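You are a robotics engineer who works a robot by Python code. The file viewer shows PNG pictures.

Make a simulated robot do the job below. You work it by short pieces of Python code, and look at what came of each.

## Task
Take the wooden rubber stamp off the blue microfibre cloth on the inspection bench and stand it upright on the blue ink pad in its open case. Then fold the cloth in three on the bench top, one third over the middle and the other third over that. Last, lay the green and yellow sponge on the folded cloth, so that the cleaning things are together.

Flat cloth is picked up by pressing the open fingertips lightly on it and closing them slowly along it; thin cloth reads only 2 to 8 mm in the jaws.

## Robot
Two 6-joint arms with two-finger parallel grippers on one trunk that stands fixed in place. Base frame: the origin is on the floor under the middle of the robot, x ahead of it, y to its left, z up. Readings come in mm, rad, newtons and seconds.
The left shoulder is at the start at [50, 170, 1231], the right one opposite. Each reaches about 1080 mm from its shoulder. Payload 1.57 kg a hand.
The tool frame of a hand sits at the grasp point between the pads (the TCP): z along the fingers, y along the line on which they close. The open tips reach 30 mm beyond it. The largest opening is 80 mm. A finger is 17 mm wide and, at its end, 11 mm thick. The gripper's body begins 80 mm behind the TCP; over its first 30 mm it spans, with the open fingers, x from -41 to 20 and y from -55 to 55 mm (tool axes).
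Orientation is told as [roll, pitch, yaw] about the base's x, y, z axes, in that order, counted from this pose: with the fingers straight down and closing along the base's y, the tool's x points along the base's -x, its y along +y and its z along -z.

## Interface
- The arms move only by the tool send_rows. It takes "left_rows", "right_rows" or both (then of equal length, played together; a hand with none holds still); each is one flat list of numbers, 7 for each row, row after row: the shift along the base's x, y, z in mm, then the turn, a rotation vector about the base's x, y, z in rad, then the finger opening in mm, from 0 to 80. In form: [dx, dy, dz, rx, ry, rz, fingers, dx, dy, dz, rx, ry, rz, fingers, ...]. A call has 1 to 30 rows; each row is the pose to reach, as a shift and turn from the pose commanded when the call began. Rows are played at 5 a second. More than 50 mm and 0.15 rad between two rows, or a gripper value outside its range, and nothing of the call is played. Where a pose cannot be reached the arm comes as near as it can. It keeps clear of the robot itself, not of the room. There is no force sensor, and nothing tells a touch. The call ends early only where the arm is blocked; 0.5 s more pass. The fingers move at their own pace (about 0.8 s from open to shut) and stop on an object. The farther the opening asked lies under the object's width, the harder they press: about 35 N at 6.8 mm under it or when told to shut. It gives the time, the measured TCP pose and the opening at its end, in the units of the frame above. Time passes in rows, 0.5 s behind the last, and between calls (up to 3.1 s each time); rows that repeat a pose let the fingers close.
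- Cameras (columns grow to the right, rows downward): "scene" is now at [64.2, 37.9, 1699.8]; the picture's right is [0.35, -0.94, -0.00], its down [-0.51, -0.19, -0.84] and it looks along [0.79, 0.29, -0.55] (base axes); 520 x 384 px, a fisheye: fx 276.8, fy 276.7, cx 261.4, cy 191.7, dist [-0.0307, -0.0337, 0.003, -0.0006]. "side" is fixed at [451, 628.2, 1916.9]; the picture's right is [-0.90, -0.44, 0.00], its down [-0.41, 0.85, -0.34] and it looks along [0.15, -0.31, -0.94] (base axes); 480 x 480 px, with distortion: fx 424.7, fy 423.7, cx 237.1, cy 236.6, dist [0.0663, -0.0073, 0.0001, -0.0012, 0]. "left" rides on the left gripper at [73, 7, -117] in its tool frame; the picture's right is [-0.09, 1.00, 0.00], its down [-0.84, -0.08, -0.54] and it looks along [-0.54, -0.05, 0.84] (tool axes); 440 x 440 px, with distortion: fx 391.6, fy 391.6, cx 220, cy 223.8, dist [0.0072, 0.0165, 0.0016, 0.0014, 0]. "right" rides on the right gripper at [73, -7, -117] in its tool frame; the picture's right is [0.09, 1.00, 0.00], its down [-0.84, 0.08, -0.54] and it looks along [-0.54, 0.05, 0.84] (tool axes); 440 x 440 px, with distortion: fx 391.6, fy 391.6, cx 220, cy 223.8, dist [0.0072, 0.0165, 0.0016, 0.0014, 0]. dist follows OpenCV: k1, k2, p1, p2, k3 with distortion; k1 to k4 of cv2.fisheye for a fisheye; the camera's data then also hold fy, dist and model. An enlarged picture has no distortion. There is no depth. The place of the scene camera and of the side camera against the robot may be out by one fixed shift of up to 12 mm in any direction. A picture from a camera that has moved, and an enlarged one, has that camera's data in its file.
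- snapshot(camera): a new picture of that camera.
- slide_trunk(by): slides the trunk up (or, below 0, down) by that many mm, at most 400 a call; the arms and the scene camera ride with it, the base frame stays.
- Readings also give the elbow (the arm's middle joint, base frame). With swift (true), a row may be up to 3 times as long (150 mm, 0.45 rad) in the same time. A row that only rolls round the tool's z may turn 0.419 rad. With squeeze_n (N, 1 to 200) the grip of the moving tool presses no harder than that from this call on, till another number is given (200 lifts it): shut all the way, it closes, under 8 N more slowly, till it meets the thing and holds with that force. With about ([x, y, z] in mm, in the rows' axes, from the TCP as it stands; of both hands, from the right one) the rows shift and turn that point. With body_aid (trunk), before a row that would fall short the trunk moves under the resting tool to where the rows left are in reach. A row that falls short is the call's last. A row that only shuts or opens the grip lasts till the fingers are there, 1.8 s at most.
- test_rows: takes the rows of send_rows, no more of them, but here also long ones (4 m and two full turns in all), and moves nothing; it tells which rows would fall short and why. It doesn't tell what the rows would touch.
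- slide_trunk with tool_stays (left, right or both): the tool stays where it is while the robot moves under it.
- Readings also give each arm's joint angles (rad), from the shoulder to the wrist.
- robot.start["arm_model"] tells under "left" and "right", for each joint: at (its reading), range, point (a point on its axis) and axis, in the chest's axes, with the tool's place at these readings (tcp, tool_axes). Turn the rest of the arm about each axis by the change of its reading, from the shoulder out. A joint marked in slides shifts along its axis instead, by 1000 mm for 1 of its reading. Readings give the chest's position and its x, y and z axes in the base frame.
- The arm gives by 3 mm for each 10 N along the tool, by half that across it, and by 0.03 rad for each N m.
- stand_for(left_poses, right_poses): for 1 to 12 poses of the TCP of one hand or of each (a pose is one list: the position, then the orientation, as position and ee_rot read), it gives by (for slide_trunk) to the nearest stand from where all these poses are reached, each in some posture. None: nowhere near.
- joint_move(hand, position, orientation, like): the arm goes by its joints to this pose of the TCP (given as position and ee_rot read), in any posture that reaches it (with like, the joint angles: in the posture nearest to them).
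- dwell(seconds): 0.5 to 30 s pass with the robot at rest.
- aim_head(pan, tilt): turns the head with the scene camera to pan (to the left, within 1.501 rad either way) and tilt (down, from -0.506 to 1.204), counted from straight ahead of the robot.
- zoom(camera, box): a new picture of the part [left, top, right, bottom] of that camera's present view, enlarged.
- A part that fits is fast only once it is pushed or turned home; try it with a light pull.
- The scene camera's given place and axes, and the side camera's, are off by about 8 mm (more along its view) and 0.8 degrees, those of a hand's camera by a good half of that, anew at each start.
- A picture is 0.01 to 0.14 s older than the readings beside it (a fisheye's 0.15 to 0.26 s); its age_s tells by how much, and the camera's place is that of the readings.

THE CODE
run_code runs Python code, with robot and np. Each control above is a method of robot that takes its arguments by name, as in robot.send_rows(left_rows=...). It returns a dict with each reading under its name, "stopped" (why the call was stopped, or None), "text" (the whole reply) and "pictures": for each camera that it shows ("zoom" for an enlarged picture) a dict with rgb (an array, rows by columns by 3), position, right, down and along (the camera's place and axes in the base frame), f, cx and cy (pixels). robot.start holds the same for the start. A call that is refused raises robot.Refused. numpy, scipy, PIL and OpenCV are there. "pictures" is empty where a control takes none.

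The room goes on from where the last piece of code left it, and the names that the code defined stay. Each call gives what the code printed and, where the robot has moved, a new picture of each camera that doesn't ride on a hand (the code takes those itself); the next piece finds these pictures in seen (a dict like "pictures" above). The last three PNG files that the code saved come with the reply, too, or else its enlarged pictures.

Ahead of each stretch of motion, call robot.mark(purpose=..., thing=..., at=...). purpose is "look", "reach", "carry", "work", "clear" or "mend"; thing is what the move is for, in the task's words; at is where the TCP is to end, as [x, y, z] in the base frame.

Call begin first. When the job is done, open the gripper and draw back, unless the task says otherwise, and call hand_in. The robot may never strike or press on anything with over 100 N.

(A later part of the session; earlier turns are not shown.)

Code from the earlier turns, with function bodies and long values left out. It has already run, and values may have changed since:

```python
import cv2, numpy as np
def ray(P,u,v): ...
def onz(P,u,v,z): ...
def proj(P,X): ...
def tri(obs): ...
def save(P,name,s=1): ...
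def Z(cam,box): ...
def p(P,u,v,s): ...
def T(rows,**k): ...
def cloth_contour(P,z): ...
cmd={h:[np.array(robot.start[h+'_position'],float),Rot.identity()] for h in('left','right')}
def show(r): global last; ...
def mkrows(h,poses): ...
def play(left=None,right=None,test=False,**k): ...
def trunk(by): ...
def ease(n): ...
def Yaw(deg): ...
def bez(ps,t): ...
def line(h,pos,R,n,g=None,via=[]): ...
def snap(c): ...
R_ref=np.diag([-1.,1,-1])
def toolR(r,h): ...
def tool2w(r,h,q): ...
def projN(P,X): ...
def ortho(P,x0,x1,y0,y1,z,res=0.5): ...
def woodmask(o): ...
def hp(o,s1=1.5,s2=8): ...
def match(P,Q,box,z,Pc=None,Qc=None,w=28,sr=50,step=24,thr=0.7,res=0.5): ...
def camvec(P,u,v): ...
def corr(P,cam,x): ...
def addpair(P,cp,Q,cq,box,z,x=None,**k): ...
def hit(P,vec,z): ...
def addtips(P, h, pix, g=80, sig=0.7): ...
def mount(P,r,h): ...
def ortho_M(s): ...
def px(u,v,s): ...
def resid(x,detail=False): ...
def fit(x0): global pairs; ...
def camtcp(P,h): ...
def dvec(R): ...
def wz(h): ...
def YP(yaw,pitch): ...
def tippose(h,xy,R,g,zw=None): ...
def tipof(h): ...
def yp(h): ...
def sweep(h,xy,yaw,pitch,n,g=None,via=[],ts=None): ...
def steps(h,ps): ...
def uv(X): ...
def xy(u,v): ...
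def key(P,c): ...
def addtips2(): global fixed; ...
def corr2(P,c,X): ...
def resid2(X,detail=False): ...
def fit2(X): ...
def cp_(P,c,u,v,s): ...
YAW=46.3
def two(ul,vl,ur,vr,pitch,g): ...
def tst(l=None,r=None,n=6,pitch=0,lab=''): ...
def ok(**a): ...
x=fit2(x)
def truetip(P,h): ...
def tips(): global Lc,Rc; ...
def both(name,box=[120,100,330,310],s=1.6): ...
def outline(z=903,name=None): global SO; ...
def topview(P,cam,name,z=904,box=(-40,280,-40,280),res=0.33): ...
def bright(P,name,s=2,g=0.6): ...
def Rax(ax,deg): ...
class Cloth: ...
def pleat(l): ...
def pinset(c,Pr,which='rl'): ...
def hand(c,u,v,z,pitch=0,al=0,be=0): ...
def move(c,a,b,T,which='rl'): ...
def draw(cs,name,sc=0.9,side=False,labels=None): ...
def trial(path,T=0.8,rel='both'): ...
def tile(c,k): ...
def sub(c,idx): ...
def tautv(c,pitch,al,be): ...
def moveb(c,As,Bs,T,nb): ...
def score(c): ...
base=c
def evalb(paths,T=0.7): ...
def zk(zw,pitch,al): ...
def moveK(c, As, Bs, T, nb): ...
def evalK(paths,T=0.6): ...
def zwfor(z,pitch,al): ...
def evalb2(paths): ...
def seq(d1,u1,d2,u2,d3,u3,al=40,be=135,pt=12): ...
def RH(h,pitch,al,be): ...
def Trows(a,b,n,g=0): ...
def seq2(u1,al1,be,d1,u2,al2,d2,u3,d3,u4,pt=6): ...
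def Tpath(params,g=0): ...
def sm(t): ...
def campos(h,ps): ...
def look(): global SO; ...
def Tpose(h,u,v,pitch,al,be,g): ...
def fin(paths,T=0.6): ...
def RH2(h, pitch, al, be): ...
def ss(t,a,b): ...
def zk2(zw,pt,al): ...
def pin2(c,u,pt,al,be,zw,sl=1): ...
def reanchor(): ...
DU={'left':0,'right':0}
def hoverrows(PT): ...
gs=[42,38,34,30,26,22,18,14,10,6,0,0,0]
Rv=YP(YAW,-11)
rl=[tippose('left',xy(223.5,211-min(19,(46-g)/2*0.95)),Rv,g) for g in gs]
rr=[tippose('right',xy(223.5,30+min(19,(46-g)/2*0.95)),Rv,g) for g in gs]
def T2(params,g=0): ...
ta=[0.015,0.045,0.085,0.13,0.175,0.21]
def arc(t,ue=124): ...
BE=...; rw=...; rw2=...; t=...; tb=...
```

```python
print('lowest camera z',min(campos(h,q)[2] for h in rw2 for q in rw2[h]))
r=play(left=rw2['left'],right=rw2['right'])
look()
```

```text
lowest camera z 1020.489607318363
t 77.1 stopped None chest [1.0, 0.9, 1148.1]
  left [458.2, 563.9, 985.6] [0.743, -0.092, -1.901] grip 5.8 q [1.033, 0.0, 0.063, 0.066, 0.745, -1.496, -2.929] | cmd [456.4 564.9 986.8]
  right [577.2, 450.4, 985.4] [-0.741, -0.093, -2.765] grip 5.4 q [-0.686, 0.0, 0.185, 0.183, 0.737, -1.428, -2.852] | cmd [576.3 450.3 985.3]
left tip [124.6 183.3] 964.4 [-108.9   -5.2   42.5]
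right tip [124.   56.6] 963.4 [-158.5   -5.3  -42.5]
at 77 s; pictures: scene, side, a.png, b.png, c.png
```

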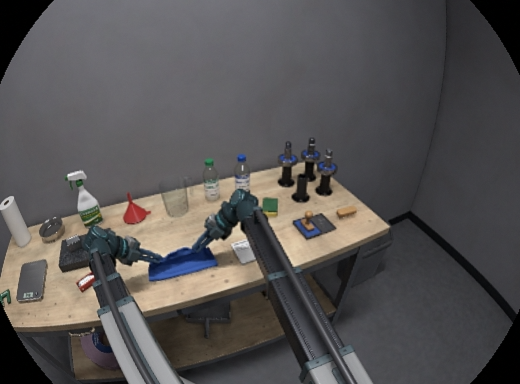

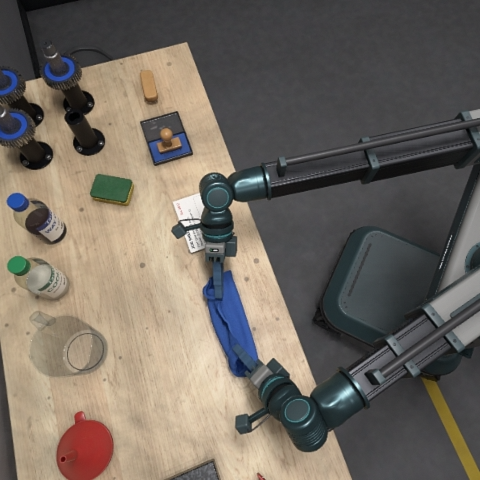

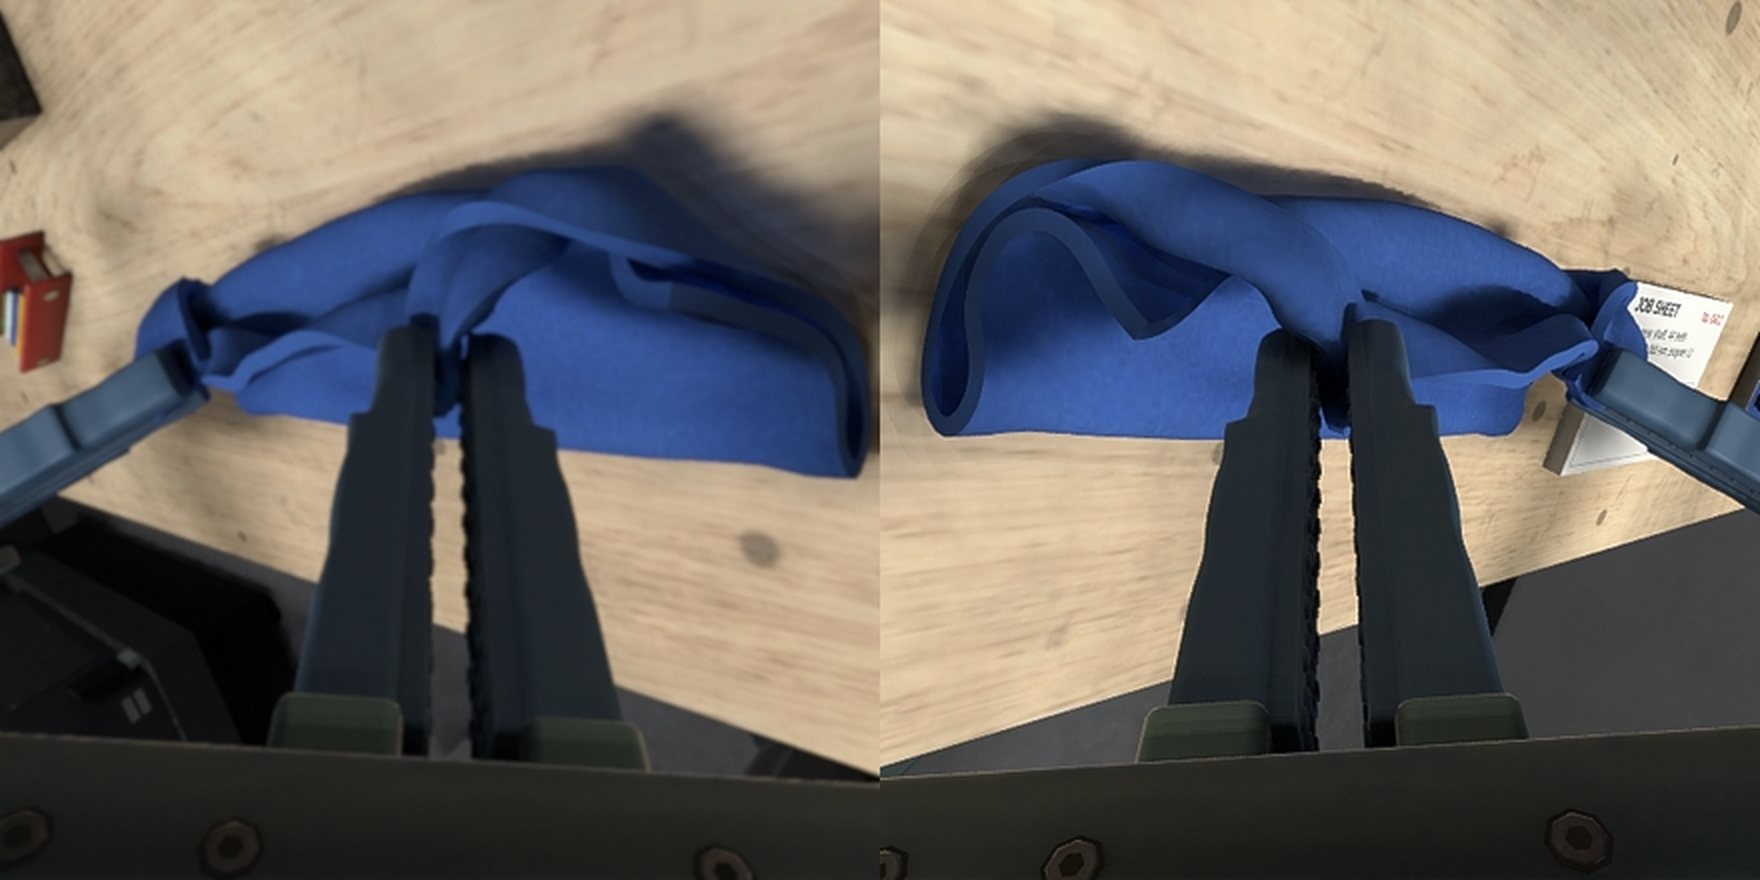

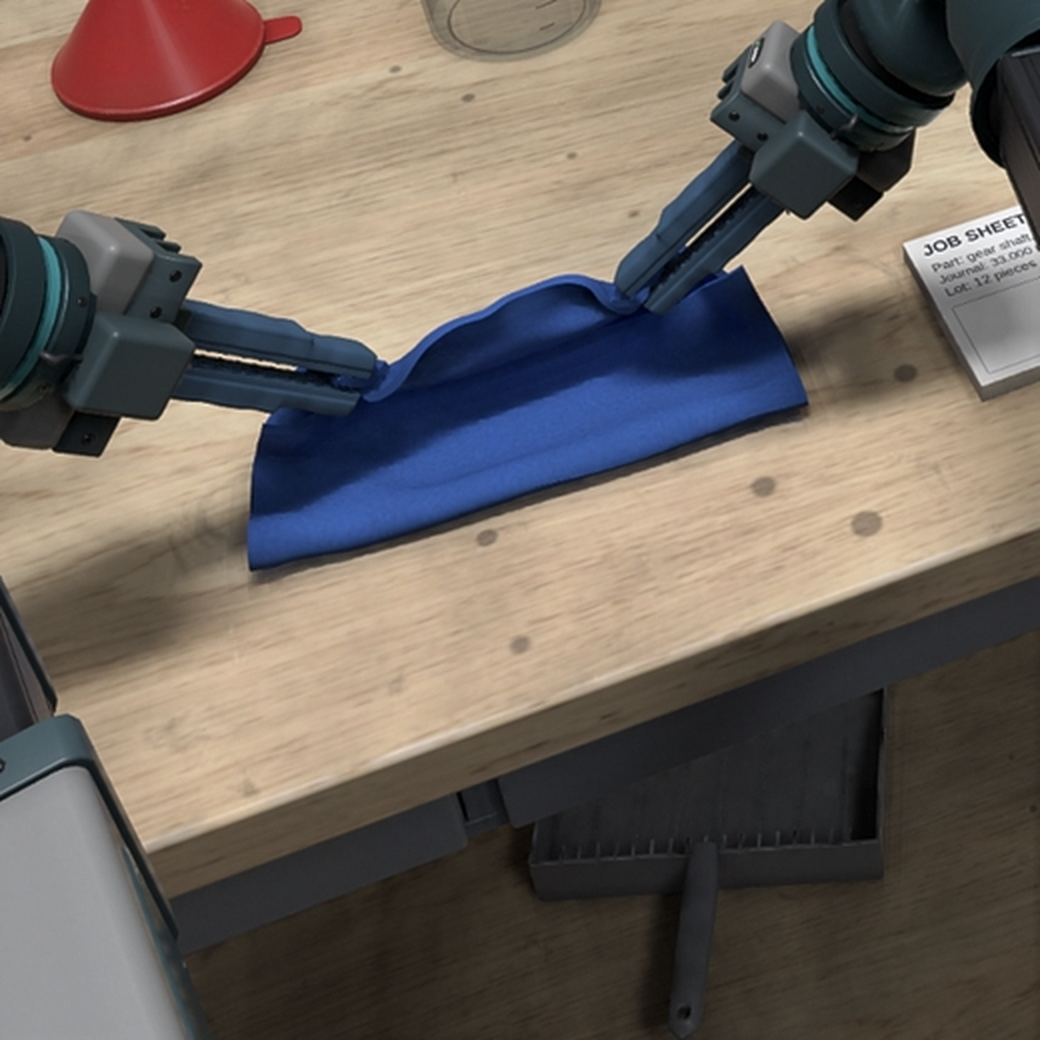

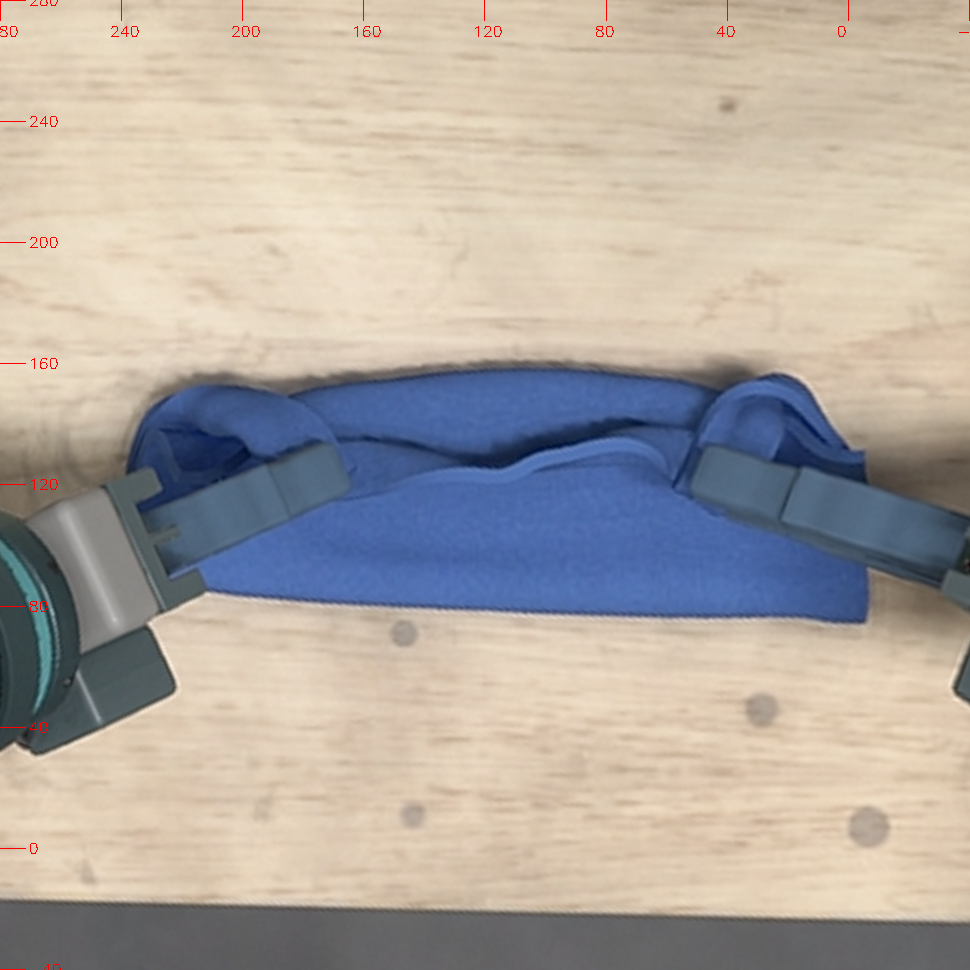

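```python
trunk(-20)
rw=T2([(124-22*t,17,40,BE,1-3*t) for t in ease(4)])
r=play(left=rw['left'],right=rw['right'])
look()
```

```text
t 78.0 stopped None chest [1.2, 1.1, 1128.9]
  left [458.7, 562.9, 967.4] [0.744, -0.091, -1.898] grip 5.8 q [1.033, 0.0, 0.063, 0.066, 0.745, -1.496, -2.927] | cmd [456.4 564.9 966.8]
  right [576.0, 450.6, 966.7] [-0.744, -0.093, -2.766] grip 5.4 q [-0.686, 0.0, 0.185, 0.183, 0.738, -1.428, -2.852] | cmd [576.3 450.3 965.3]
t 79.1 stopped None chest [1.2, 1.1, 1128.9]
  left [441.1, 550.2, 966.4] [0.744, -0.093, -1.898] grip 5.8 q [1.049, 0.0, 0.052, 0.056, 0.747, -1.506, -2.939] | cmd [439.  551.1 966.8]
  right [563.2, 432.4, 966.9] [-0.744, -0.093, -2.766] grip 5.4 q [-0.677, 0.0, 0.175, 0.171, 0.74, -1.433, -2.857] | cmd [563.3 432.3 965.3]
left tip [103.1 186.4] 945.7 [-108.7   -5.4   42.6]
right tip [101.8  53.9] 944.4 [-158.5   -5.2  -42.7]
at 79 s; pictures: scene, side, a.png, b.png, c.png
```

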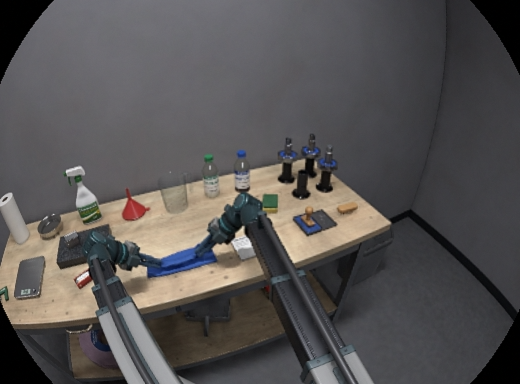

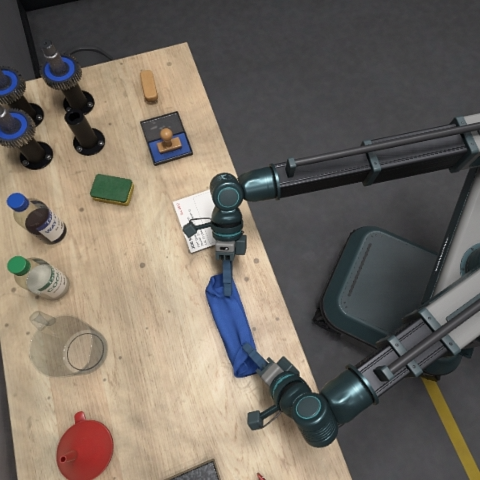

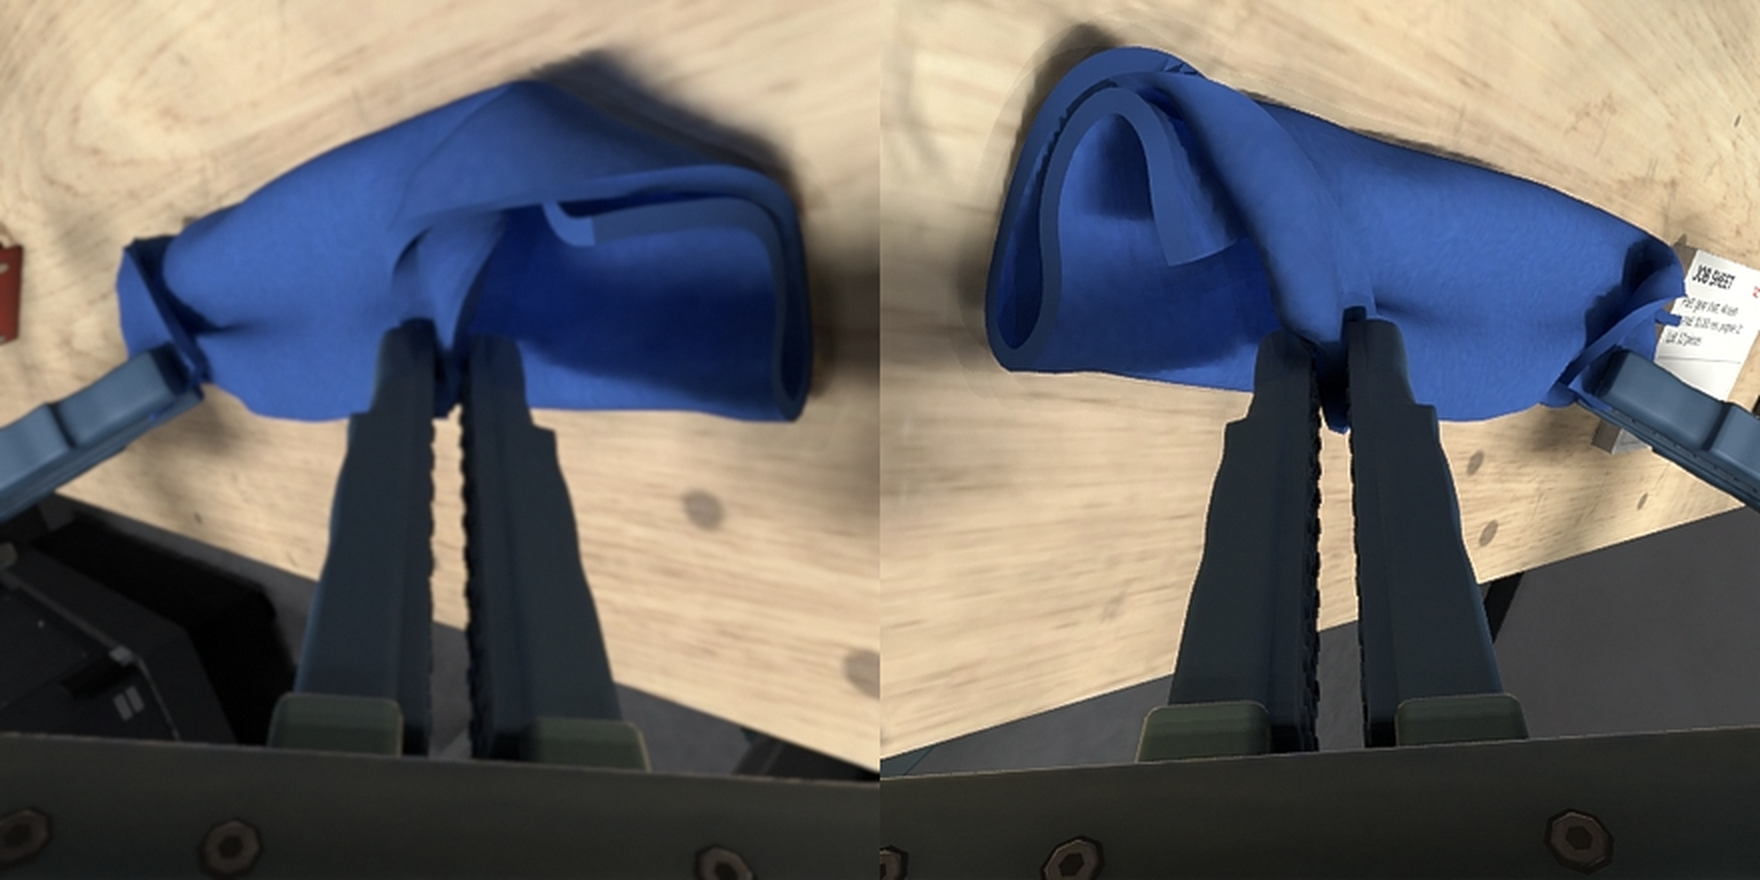

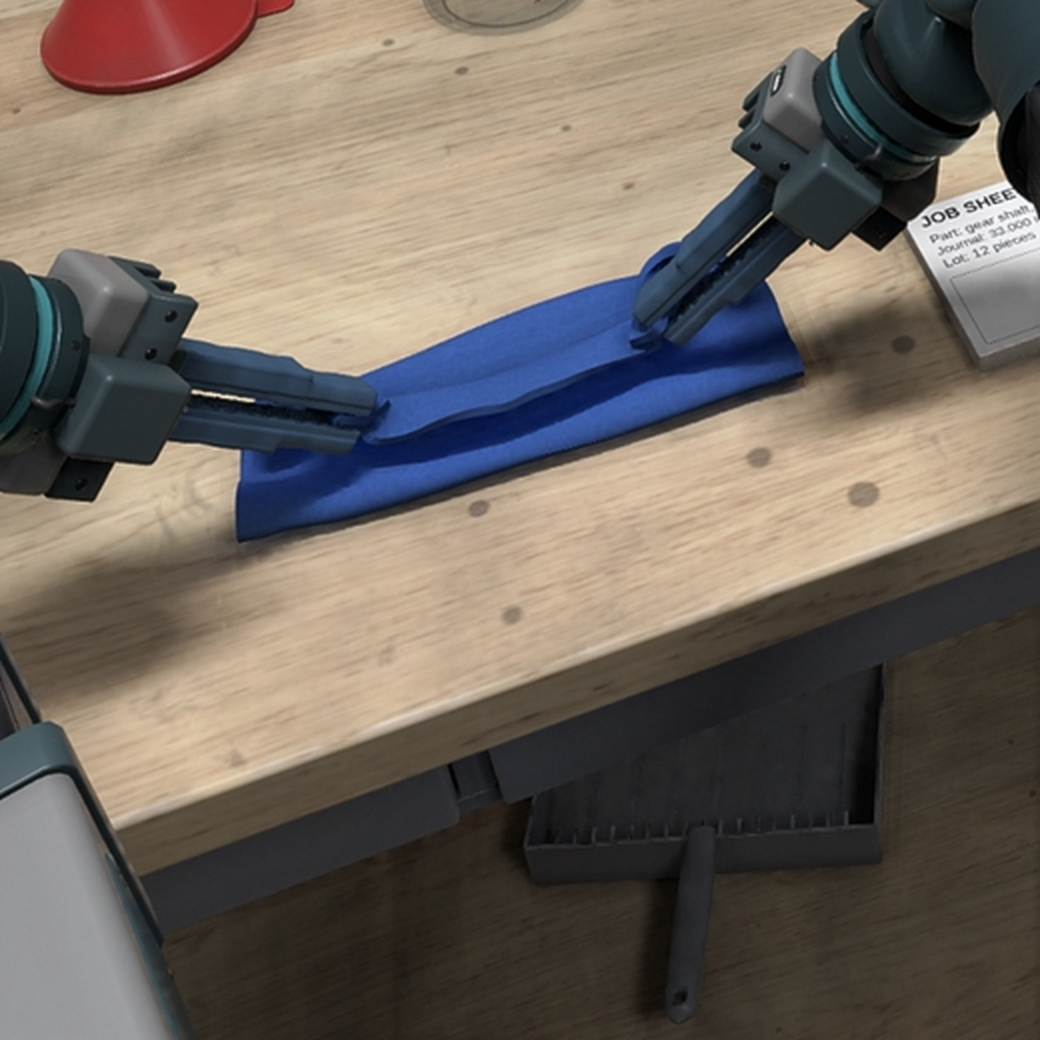

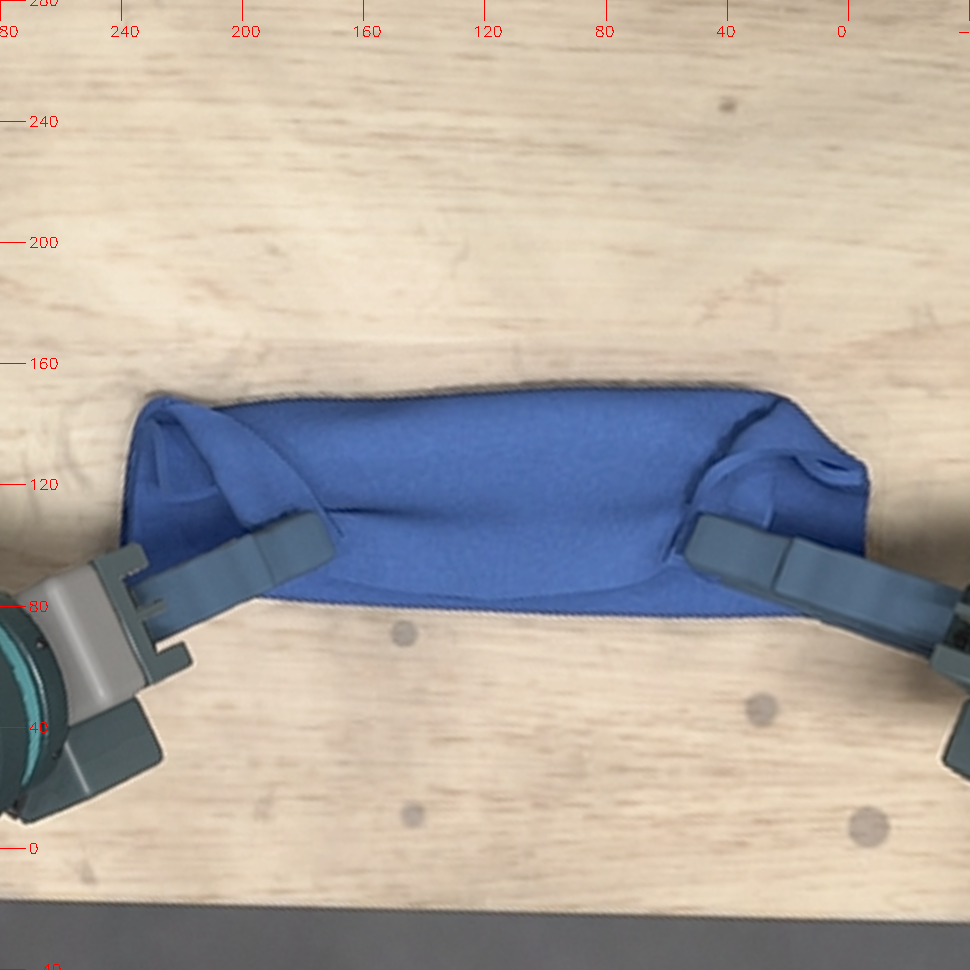

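```python
robot.mark(purpose='clear',thing='blue microfibre cloth',at=[*xy(97,258),967])
r=play(left=[(*cmd['left'],46)],right=[(*cmd['right'],46)])
look()
```

```text
t 80.2 stopped None chest [1.2, 1.1, 1128.9]
  left [439.7, 550.1, 966.4] [0.744, -0.093, -1.898] grip 45.4 q [1.051, 0.0, 0.054, 0.056, 0.747, -1.508, -2.939] | cmd [439.  551.1 966.8]
  right [563.2, 432.2, 967.0] [-0.746, -0.096, -2.764] grip 45.3 q [-0.677, 0.0, 0.175, 0.171, 0.74, -1.433, -2.857] | cmd [563.3 432.3 965.3]
left tip [103.2 188.4] 945.2 [-108.8   -5.4   42.6]
right tip [101.7  53.5] 944.5 [-158.5   -5.3  -42.7]
at 80 s; pictures: scene, side, a.png, b.png, c.png
```

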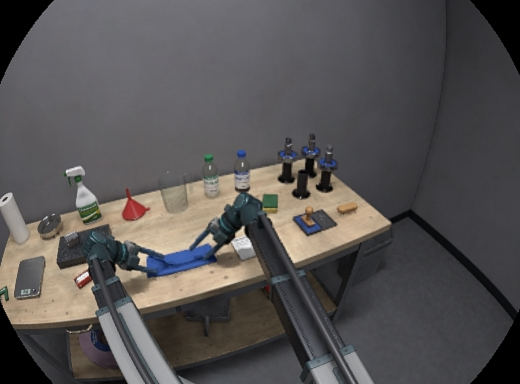

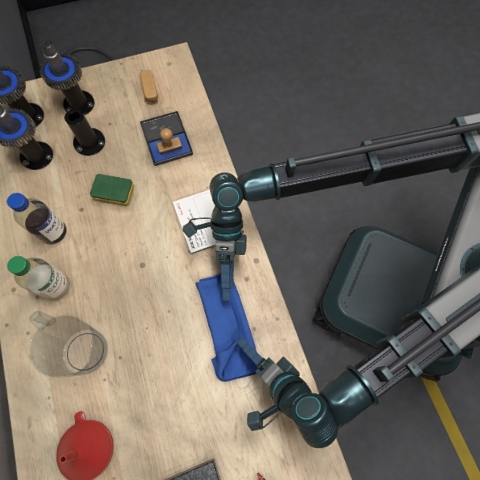

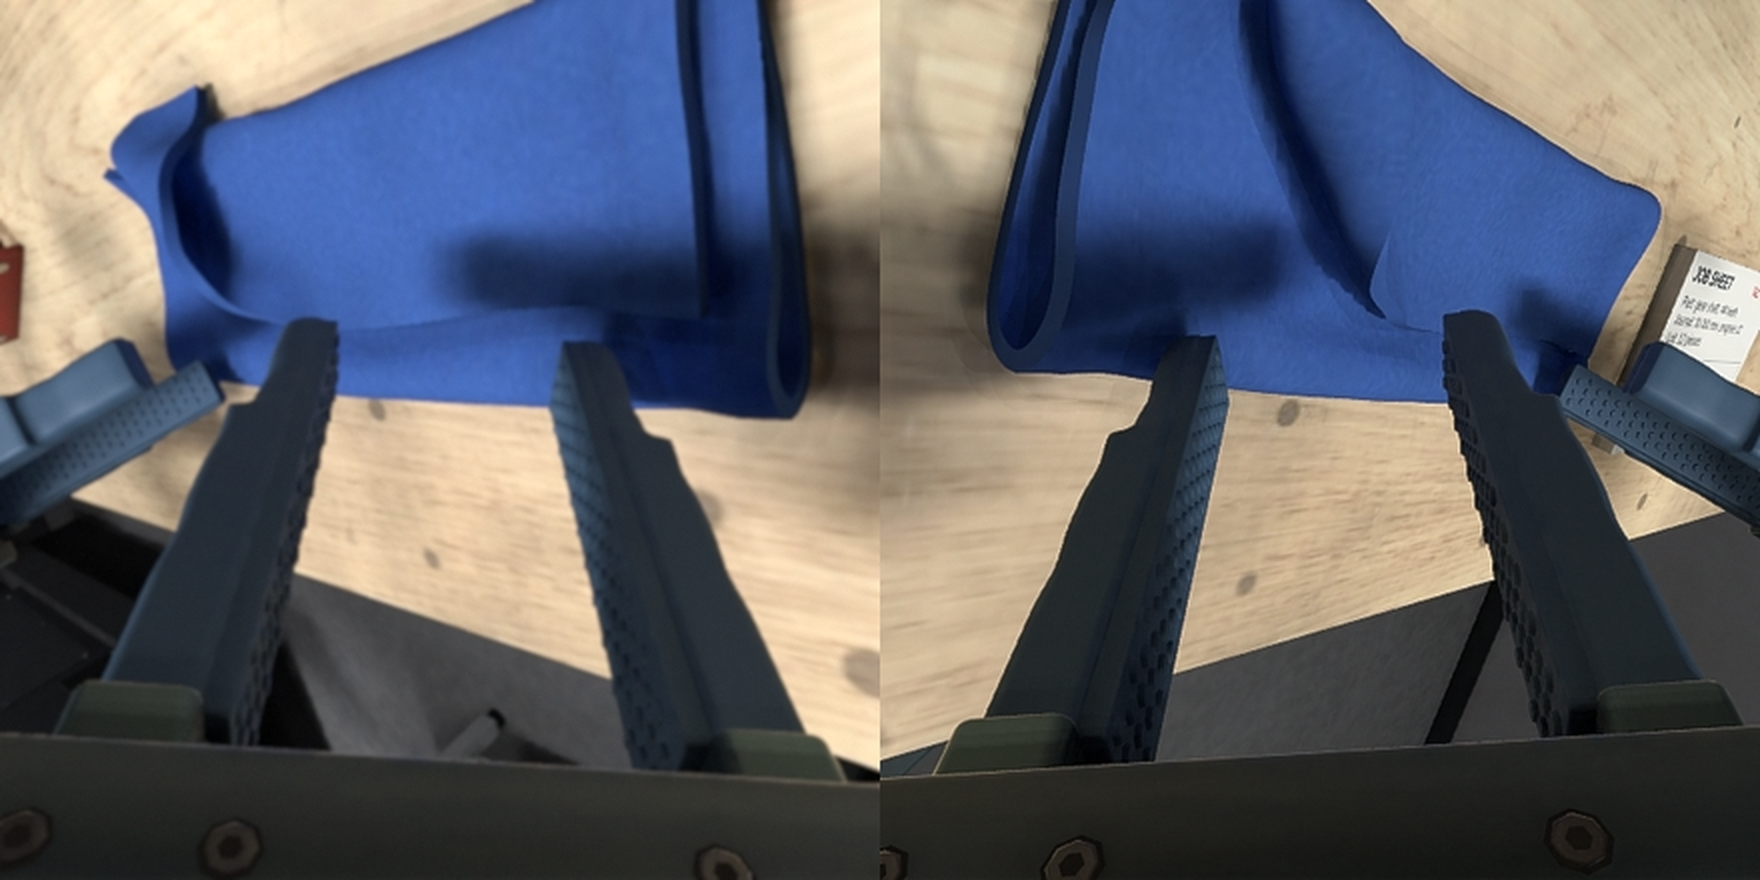

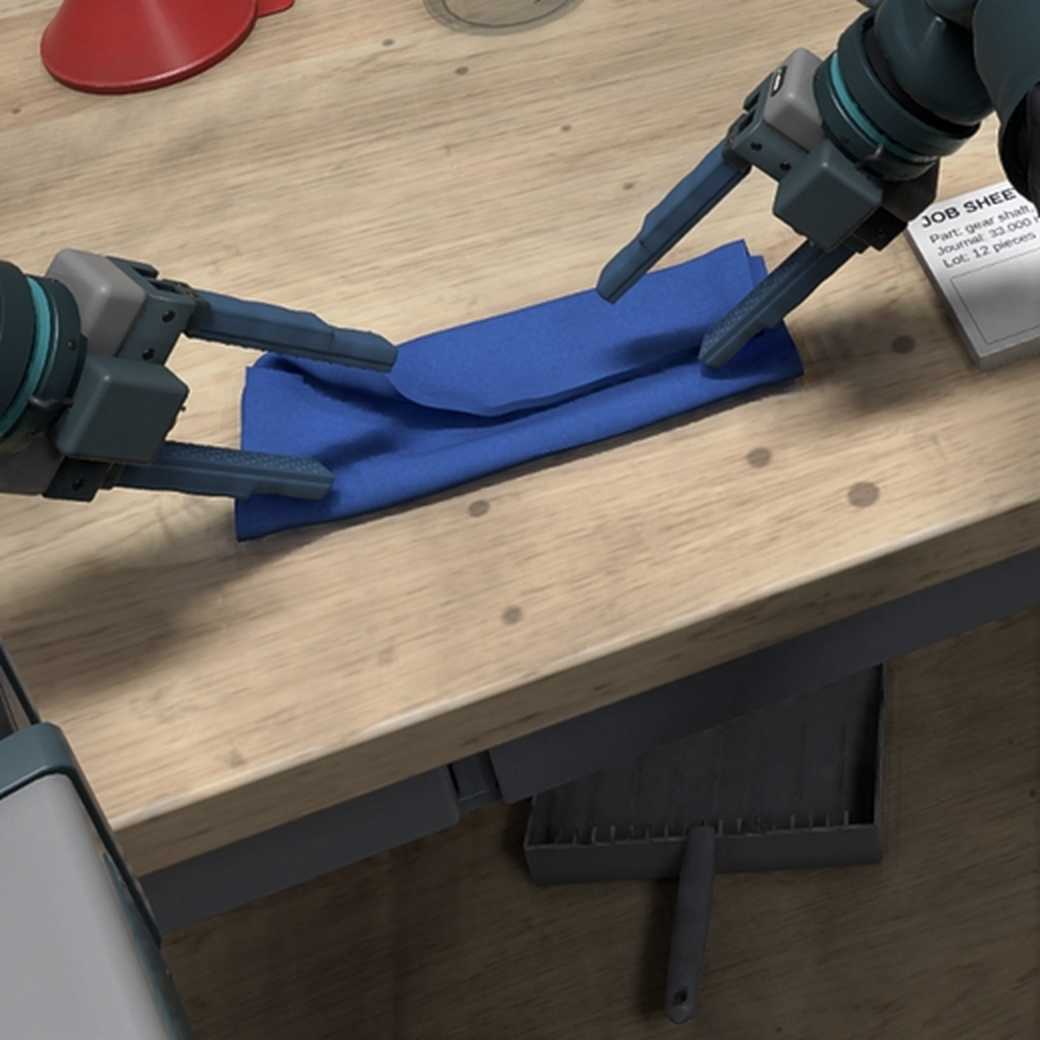

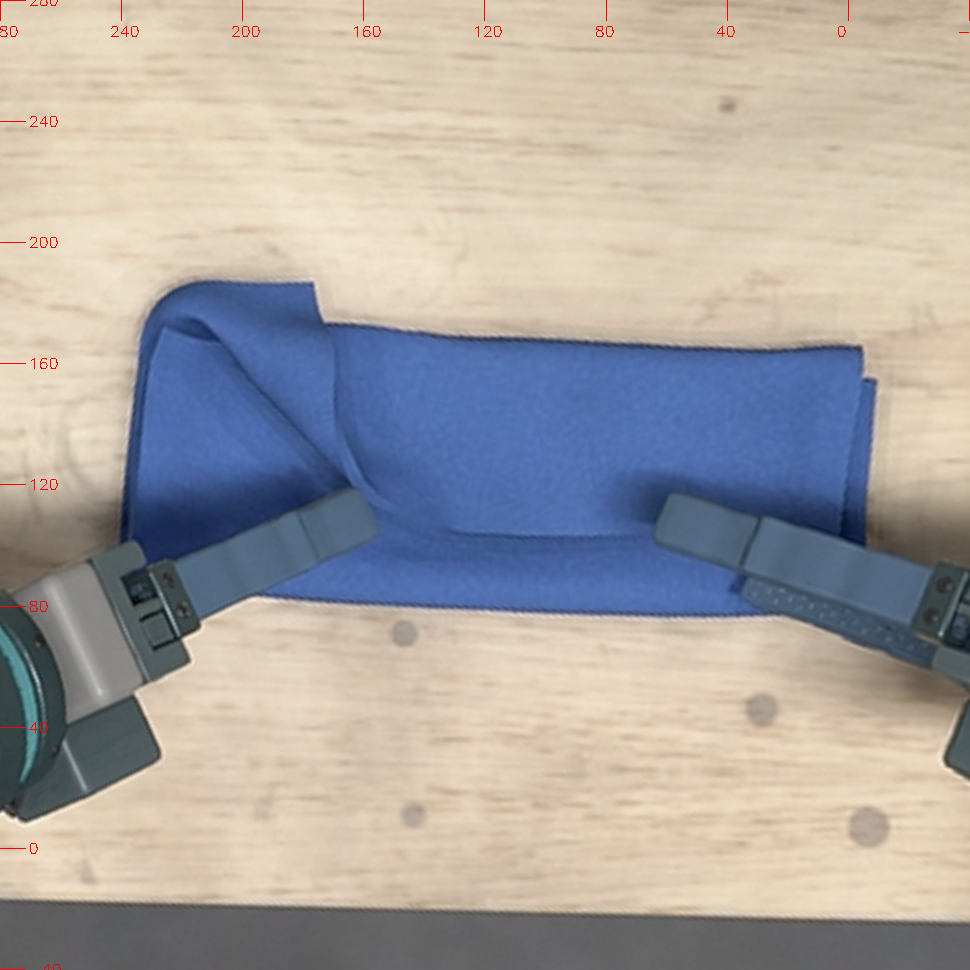

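```python
D1=Z('side',[200,325,265,390]);save(D1,'a.png',2)
D2=Z('right',[35,25,175,175]);save(D2,'b.png',2)
D3=Z('scene',[143,248,183,283]);save(D3,'c.png',2)
```

```text
at 80 s; pictures: a.png, b.png, c.png
```

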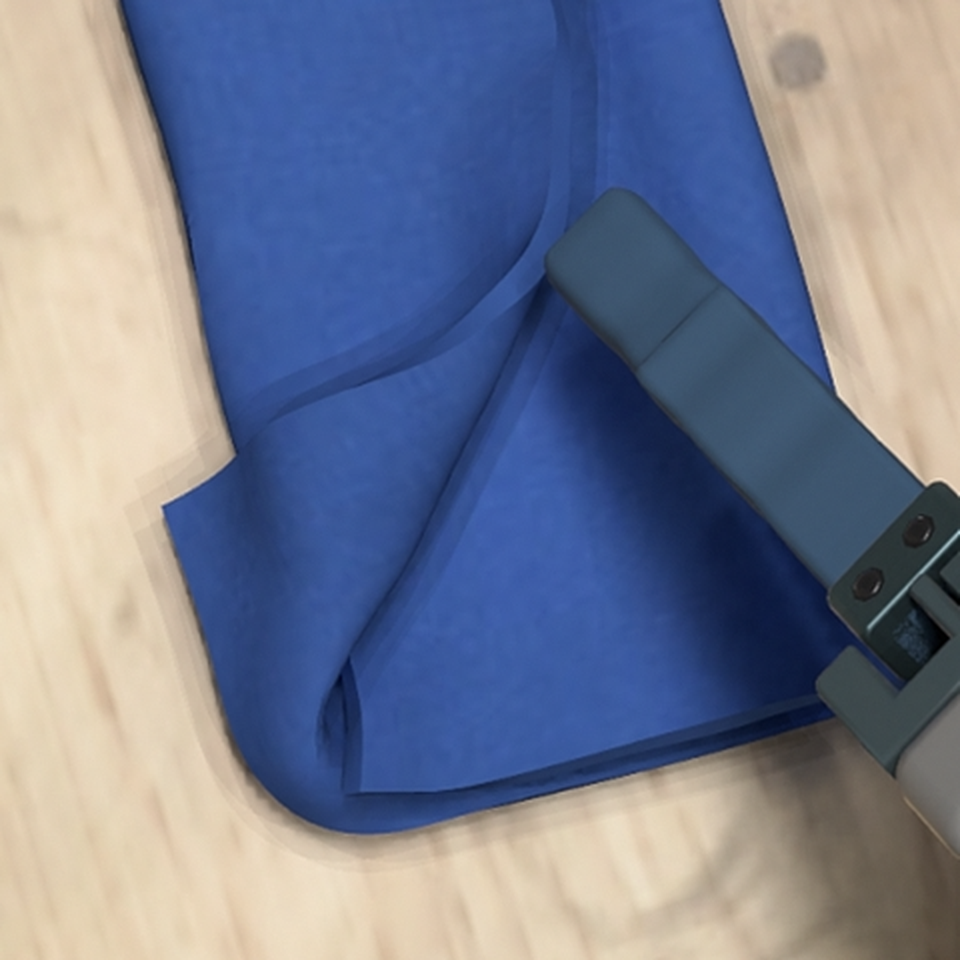

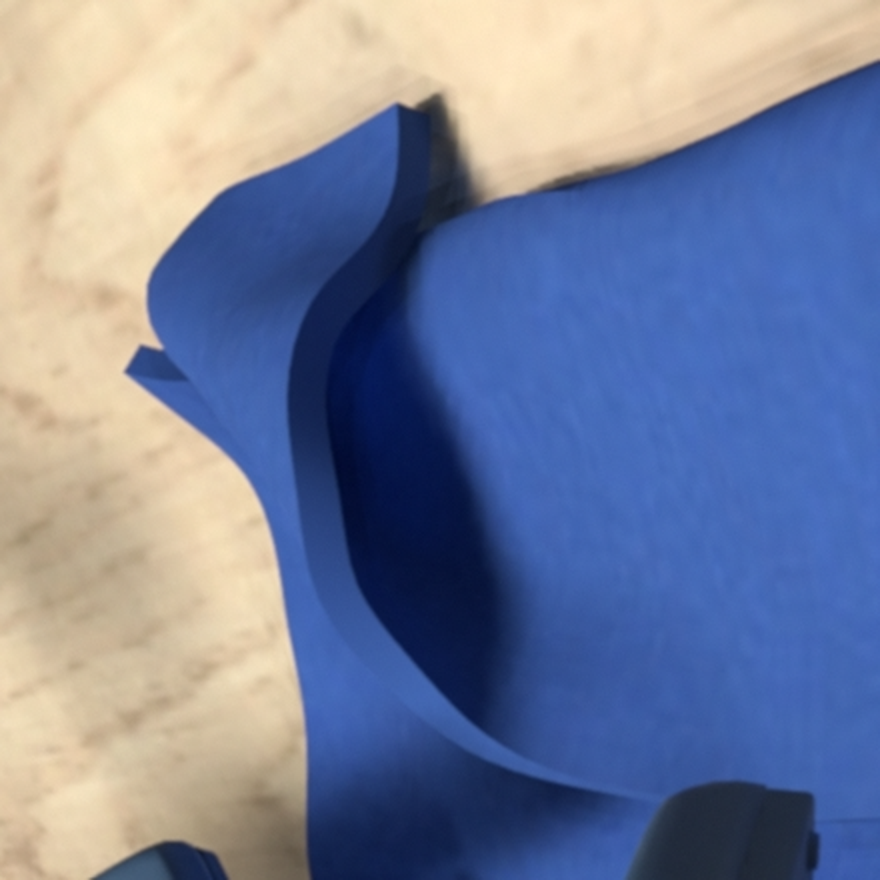

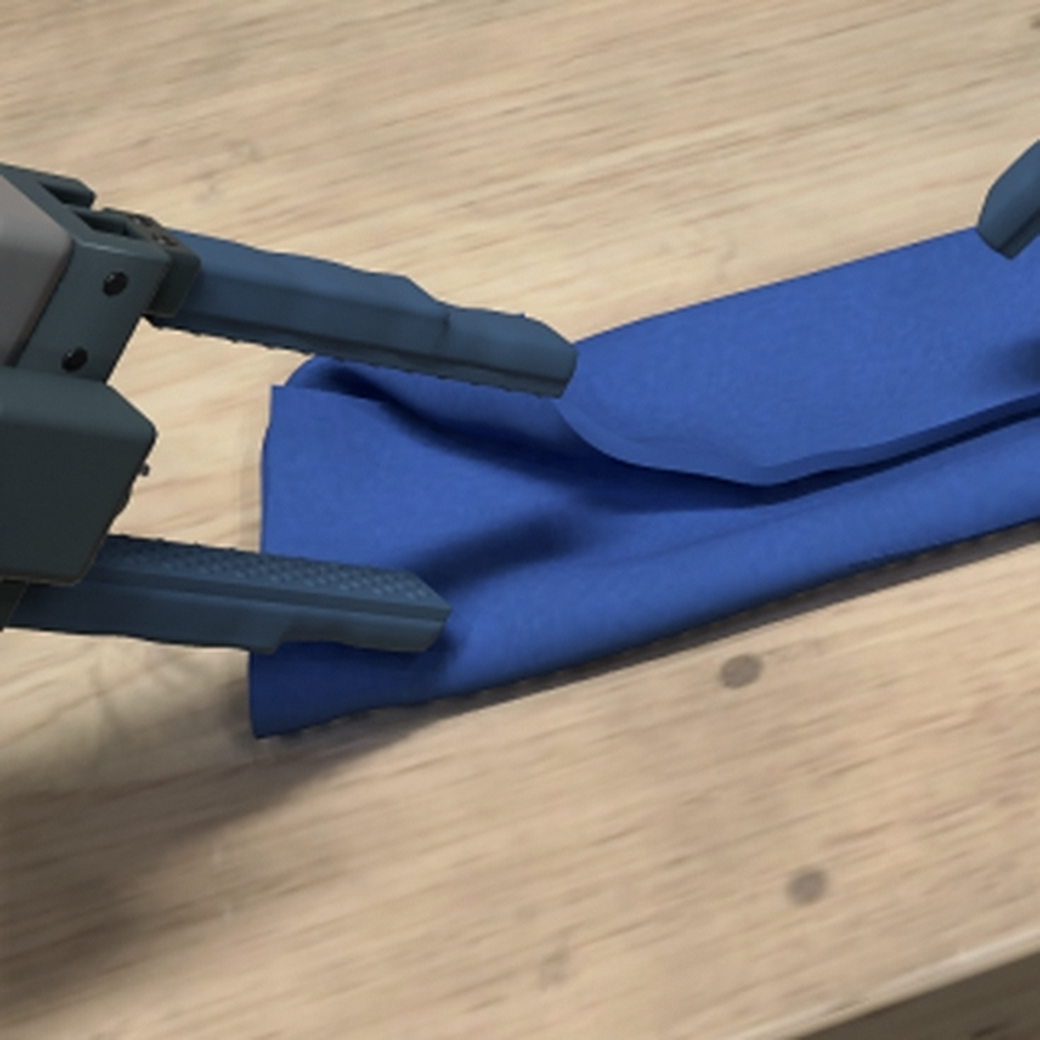

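```python
def curve3d(PA,ca,ptsA,sA,PB,cb,ptsB,sB):
    ptsA=np.array(ptsA,float);tt=np.linspace(0,len(ptsA)-1,300)
    dense=np.stack([np.interp(tt,np.arange(len(ptsA)),ptsA[:,k]) for k in(0,1)],1)
    A_=corr2(PA,ca,x);B_=corr2(PB,cb,x);out=[]
    for q in ptsB:
        rs=[tri([p(A_,*a,sA),p(B_,*q,sB)]) for a in dense];X,e=min(rs,key=lambda z:z[1][0])
        print(q,uv(X),round(X[2],1),round(e[0],1));out.append(X)
    return out
print('top rim of the dog-ear')
curve3d(D1,'side',[(163,506),(238,455),(265,425),(320,397),(400,372),(450,350),(500,315),(545,275),(565,220),(570,150),(570,60)],2,D2,'right',[(399,103),(395,200),(330,278),(292,350),(290,450),(310,590),(370,680),(460,745),(580,787)],2)
print('lower rim')
curve3d(D1,'side',[(163,506),(238,455),(265,425),(320,397),(400,362),(445,332),(490,292),(530,240),(548,190),(555,60)],2,D2,'right',[(430,115),(420,235),(345,330),(328,400),(340,520),(370,610),(470,720)],2)
X,e=tri([cp_(D1,'side',347,793,2),cp_(D2,'right',125,371,2),cp_(D3,'scene',273,386,2)]);print('first flap corner',uv(X),X[2],e)
D4=Z('right',[0,0,440,440])
print('second flap right corner',uv(onz(*cp_(D4,'right',708,317,2),912)),uv(onz(*cp_(D4,'right',708,317,2),916)))
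D5=Z('scene',[130,215,250,325])
X,e=tri([cp_(D4,'right',708,317,2),cp_(D5,'scene',764,333,2)]);print(uv(X),X[2],e)
D6=Z('side',[185,265,255,335]);save(D6,'a.png',2)
print('crest2 via right cam',[uv(onz(*cp_(D2,'right',*q,2),908)) for q in[(430,230),(600,178),(870,63)]])
```

```text
top rim of the dog-ear
(399, 103) [185.9 176.8] 905.2 0.1
(395, 200) [176.3 175. ] 910.9 0.1
(330, 278) [169.7 173.5] 922.5 0.0
(292, 350) [163.7 172.7] 930.1 0.0
(290, 450) [154.2 172.7] 934.5 0.1
(310, 590) [140.2 173.1] 938.0 0.0
(370, 680) [129.6 170.7] 936.5 0.0
(460, 745) [120.3 166.5] 931.4 0.0
(580, 787) [112.8 155.5] 925.5 0.0
lower rim
(430, 115) [184.3 176.2] 902.3 0.1
(420, 235) [172.1 173.6] 910.3 0.0
(345, 330) [164.3 172.2] 923.7 0.0
(328, 400) [158.  171.9] 928.6 0.1
(340, 520) [146.  171.6] 932.6 0.1
(370, 610) [136.5 169.4] 934.2 0.0
(470, 720) [122.8 162.4] 931.4 0.0
first flap corner [172.3 226.9] 924.8173024255333 [1.2941784568976746, 1.499958435884674, 0.29217891440780686]
second flap right corner [98.7 11.1] [99.9  8.9]
[100.3   7.9] 917.5183943031024 [0.08085405611302536, 0.08085405611307384]
crest2 via right cam [array([172.6, 175. ]), array([169.5, 140.5]), array([168. ,  96.3])]
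at 80 s; pictures: a.png
```

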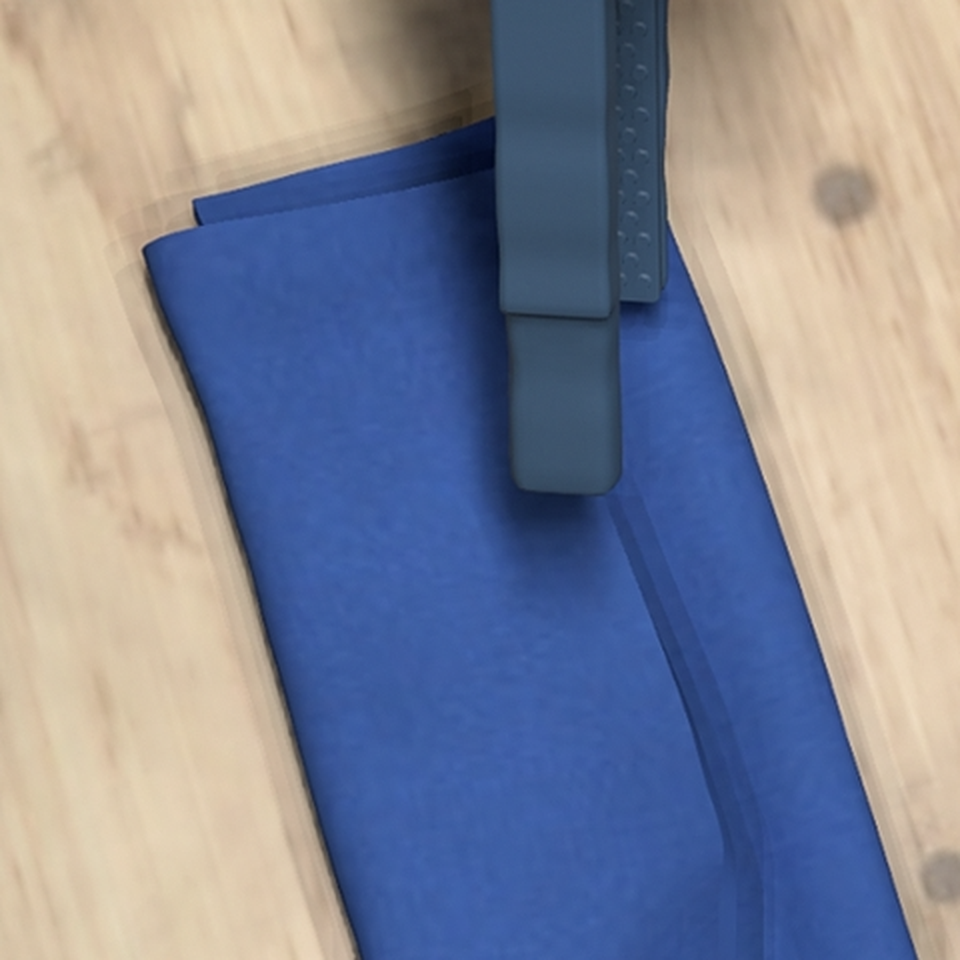

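```python
def fingerpts(g):
    pts=[]
    for s in(-1,1):
        for xx in(-8,8):
            pts+=[(xx,s*g/2,30),(xx,s*(g/2+6),30),(xx,s*(g/2+9.5),28),(xx,s*(g/2+11),24)]
    return np.array(pts,float)
def lowest(pos,R,g):
    W=pos+fingerpts(g)@(R.as_matrix()@R_ref).T;k=W[:,2].argmin();return W[k],W
for h in cmd:
    q,W=lowest(*cmd[h],46);print(h,uv(q),q[2],'tip centre',uv(tipof(h)),tipof(h)[2]);print(np.c_[uv(W),W[:,2]][np.argsort(W[:,2])[:8]])
def lowpose(h,u,v,R,g):
    ps=tippose(h,xy(u,v),R,g);q,_=lowest(*ps);ps[0][:2]+=xy(u,v)-q[:2];return ps
```

```text
left [ 97.  213.2] 923.6754876048257 tip centre [102.  187.7] 944.8570139415666
[[ 97.  213.2 923.7]
 [ 98.7 209.6 924.6]
 [ 82.5 206.5 925.1]
 [ 95.5 216.7 925.6]
 [ 84.2 203.  926. ]
 [ 81.1 210.  927. ]
 [100.9 205.8 928.6]
 [ 86.4 199.1 930.1]]
right [97.  28.8] 922.1754876048257 tip centre [102.   54.3] 943.3570139415666
[[ 97.   28.8 922.2]
 [ 98.7  32.4 923.1]
 [ 82.5  35.5 923.6]
 [ 95.5  25.3 924.1]
 [ 84.2  39.  924.5]
 [ 81.1  32.  925.5]
 [100.9  36.2 927.1]
 [ 86.4  42.9 928.6]]
at 80 s; pictures: none, as the robot has not moved
```

```python
def lowline(h,u,v,pt,al,be,n,g=46,pt0=17,al0=40,be0=147,g0=None):
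    q,_=lowest(*cmd[h],g);a=uv(q)
    return [lowpose(h,a[0]+(u-a[0])*t,a[1]+(v-a[1])*t,RH2(h,pt0+(pt-pt0)*t,al0+(al-al0)*t,be0+(be-be0)*t),g) for t in ease(n)]
rl=lowline('left',128,222,17,40,147,3);rr=lowline('right',132,42,17,41.2,147,3)
print(lowest(*rl[-1])[0],lowest(*rr[-1])[0])
robot.mark(purpose='mend',thing='blue microfibre cloth',at=[float(q) for q in rl[-1][0]-[0,0,19]])
play(left=rl,right=rr)
r=trunk(-19)
look()
```

```text
[450.7 585.1 923.7] [583.6 463.6 924.9]
t 81.4 stopped None chest [1.3, 1.2, 1128.4]
  left [455.9, 577.0, 965.7] [0.743, -0.094, -1.9] grip 45.4 q [1.051, 0.0, 0.07, 0.072, 0.747, -1.51, -2.939] | cmd [454.1 579.6 966.8]
  right [577.8, 465.4, 968.9] [-0.762, -0.096, -2.757] grip 45.3 q [-0.695, 0.0, 0.19, 0.188, 0.757, -1.426, -2.854] | cmd [578.6 466.1 968.2]
t 82.2 stopped None chest [0.2, 0.7, 1110.0]
  left [455.7, 578.4, 949.0] [0.749, -0.092, -1.901] grip 44.4 q [1.052, 0.0, 0.07, 0.072, 0.75, -1.508, -2.943] | cmd [454.1 579.6 947.8]
  right [578.4, 464.0, 950.5] [-0.763, -0.096, -2.757] grip 44.5 q [-0.695, 0.0, 0.192, 0.188, 0.757, -1.426, -2.852] | cmd [578.6 466.1 949.2]
left tip [132.9 195.7] 928.0 [-108.9   -5.3   42.9]
right tip [135.   65.4] 929.7 [-157.8   -5.4  -43.8]
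at 82 s; pictures: scene, side, a.png, b.png, c.png
```

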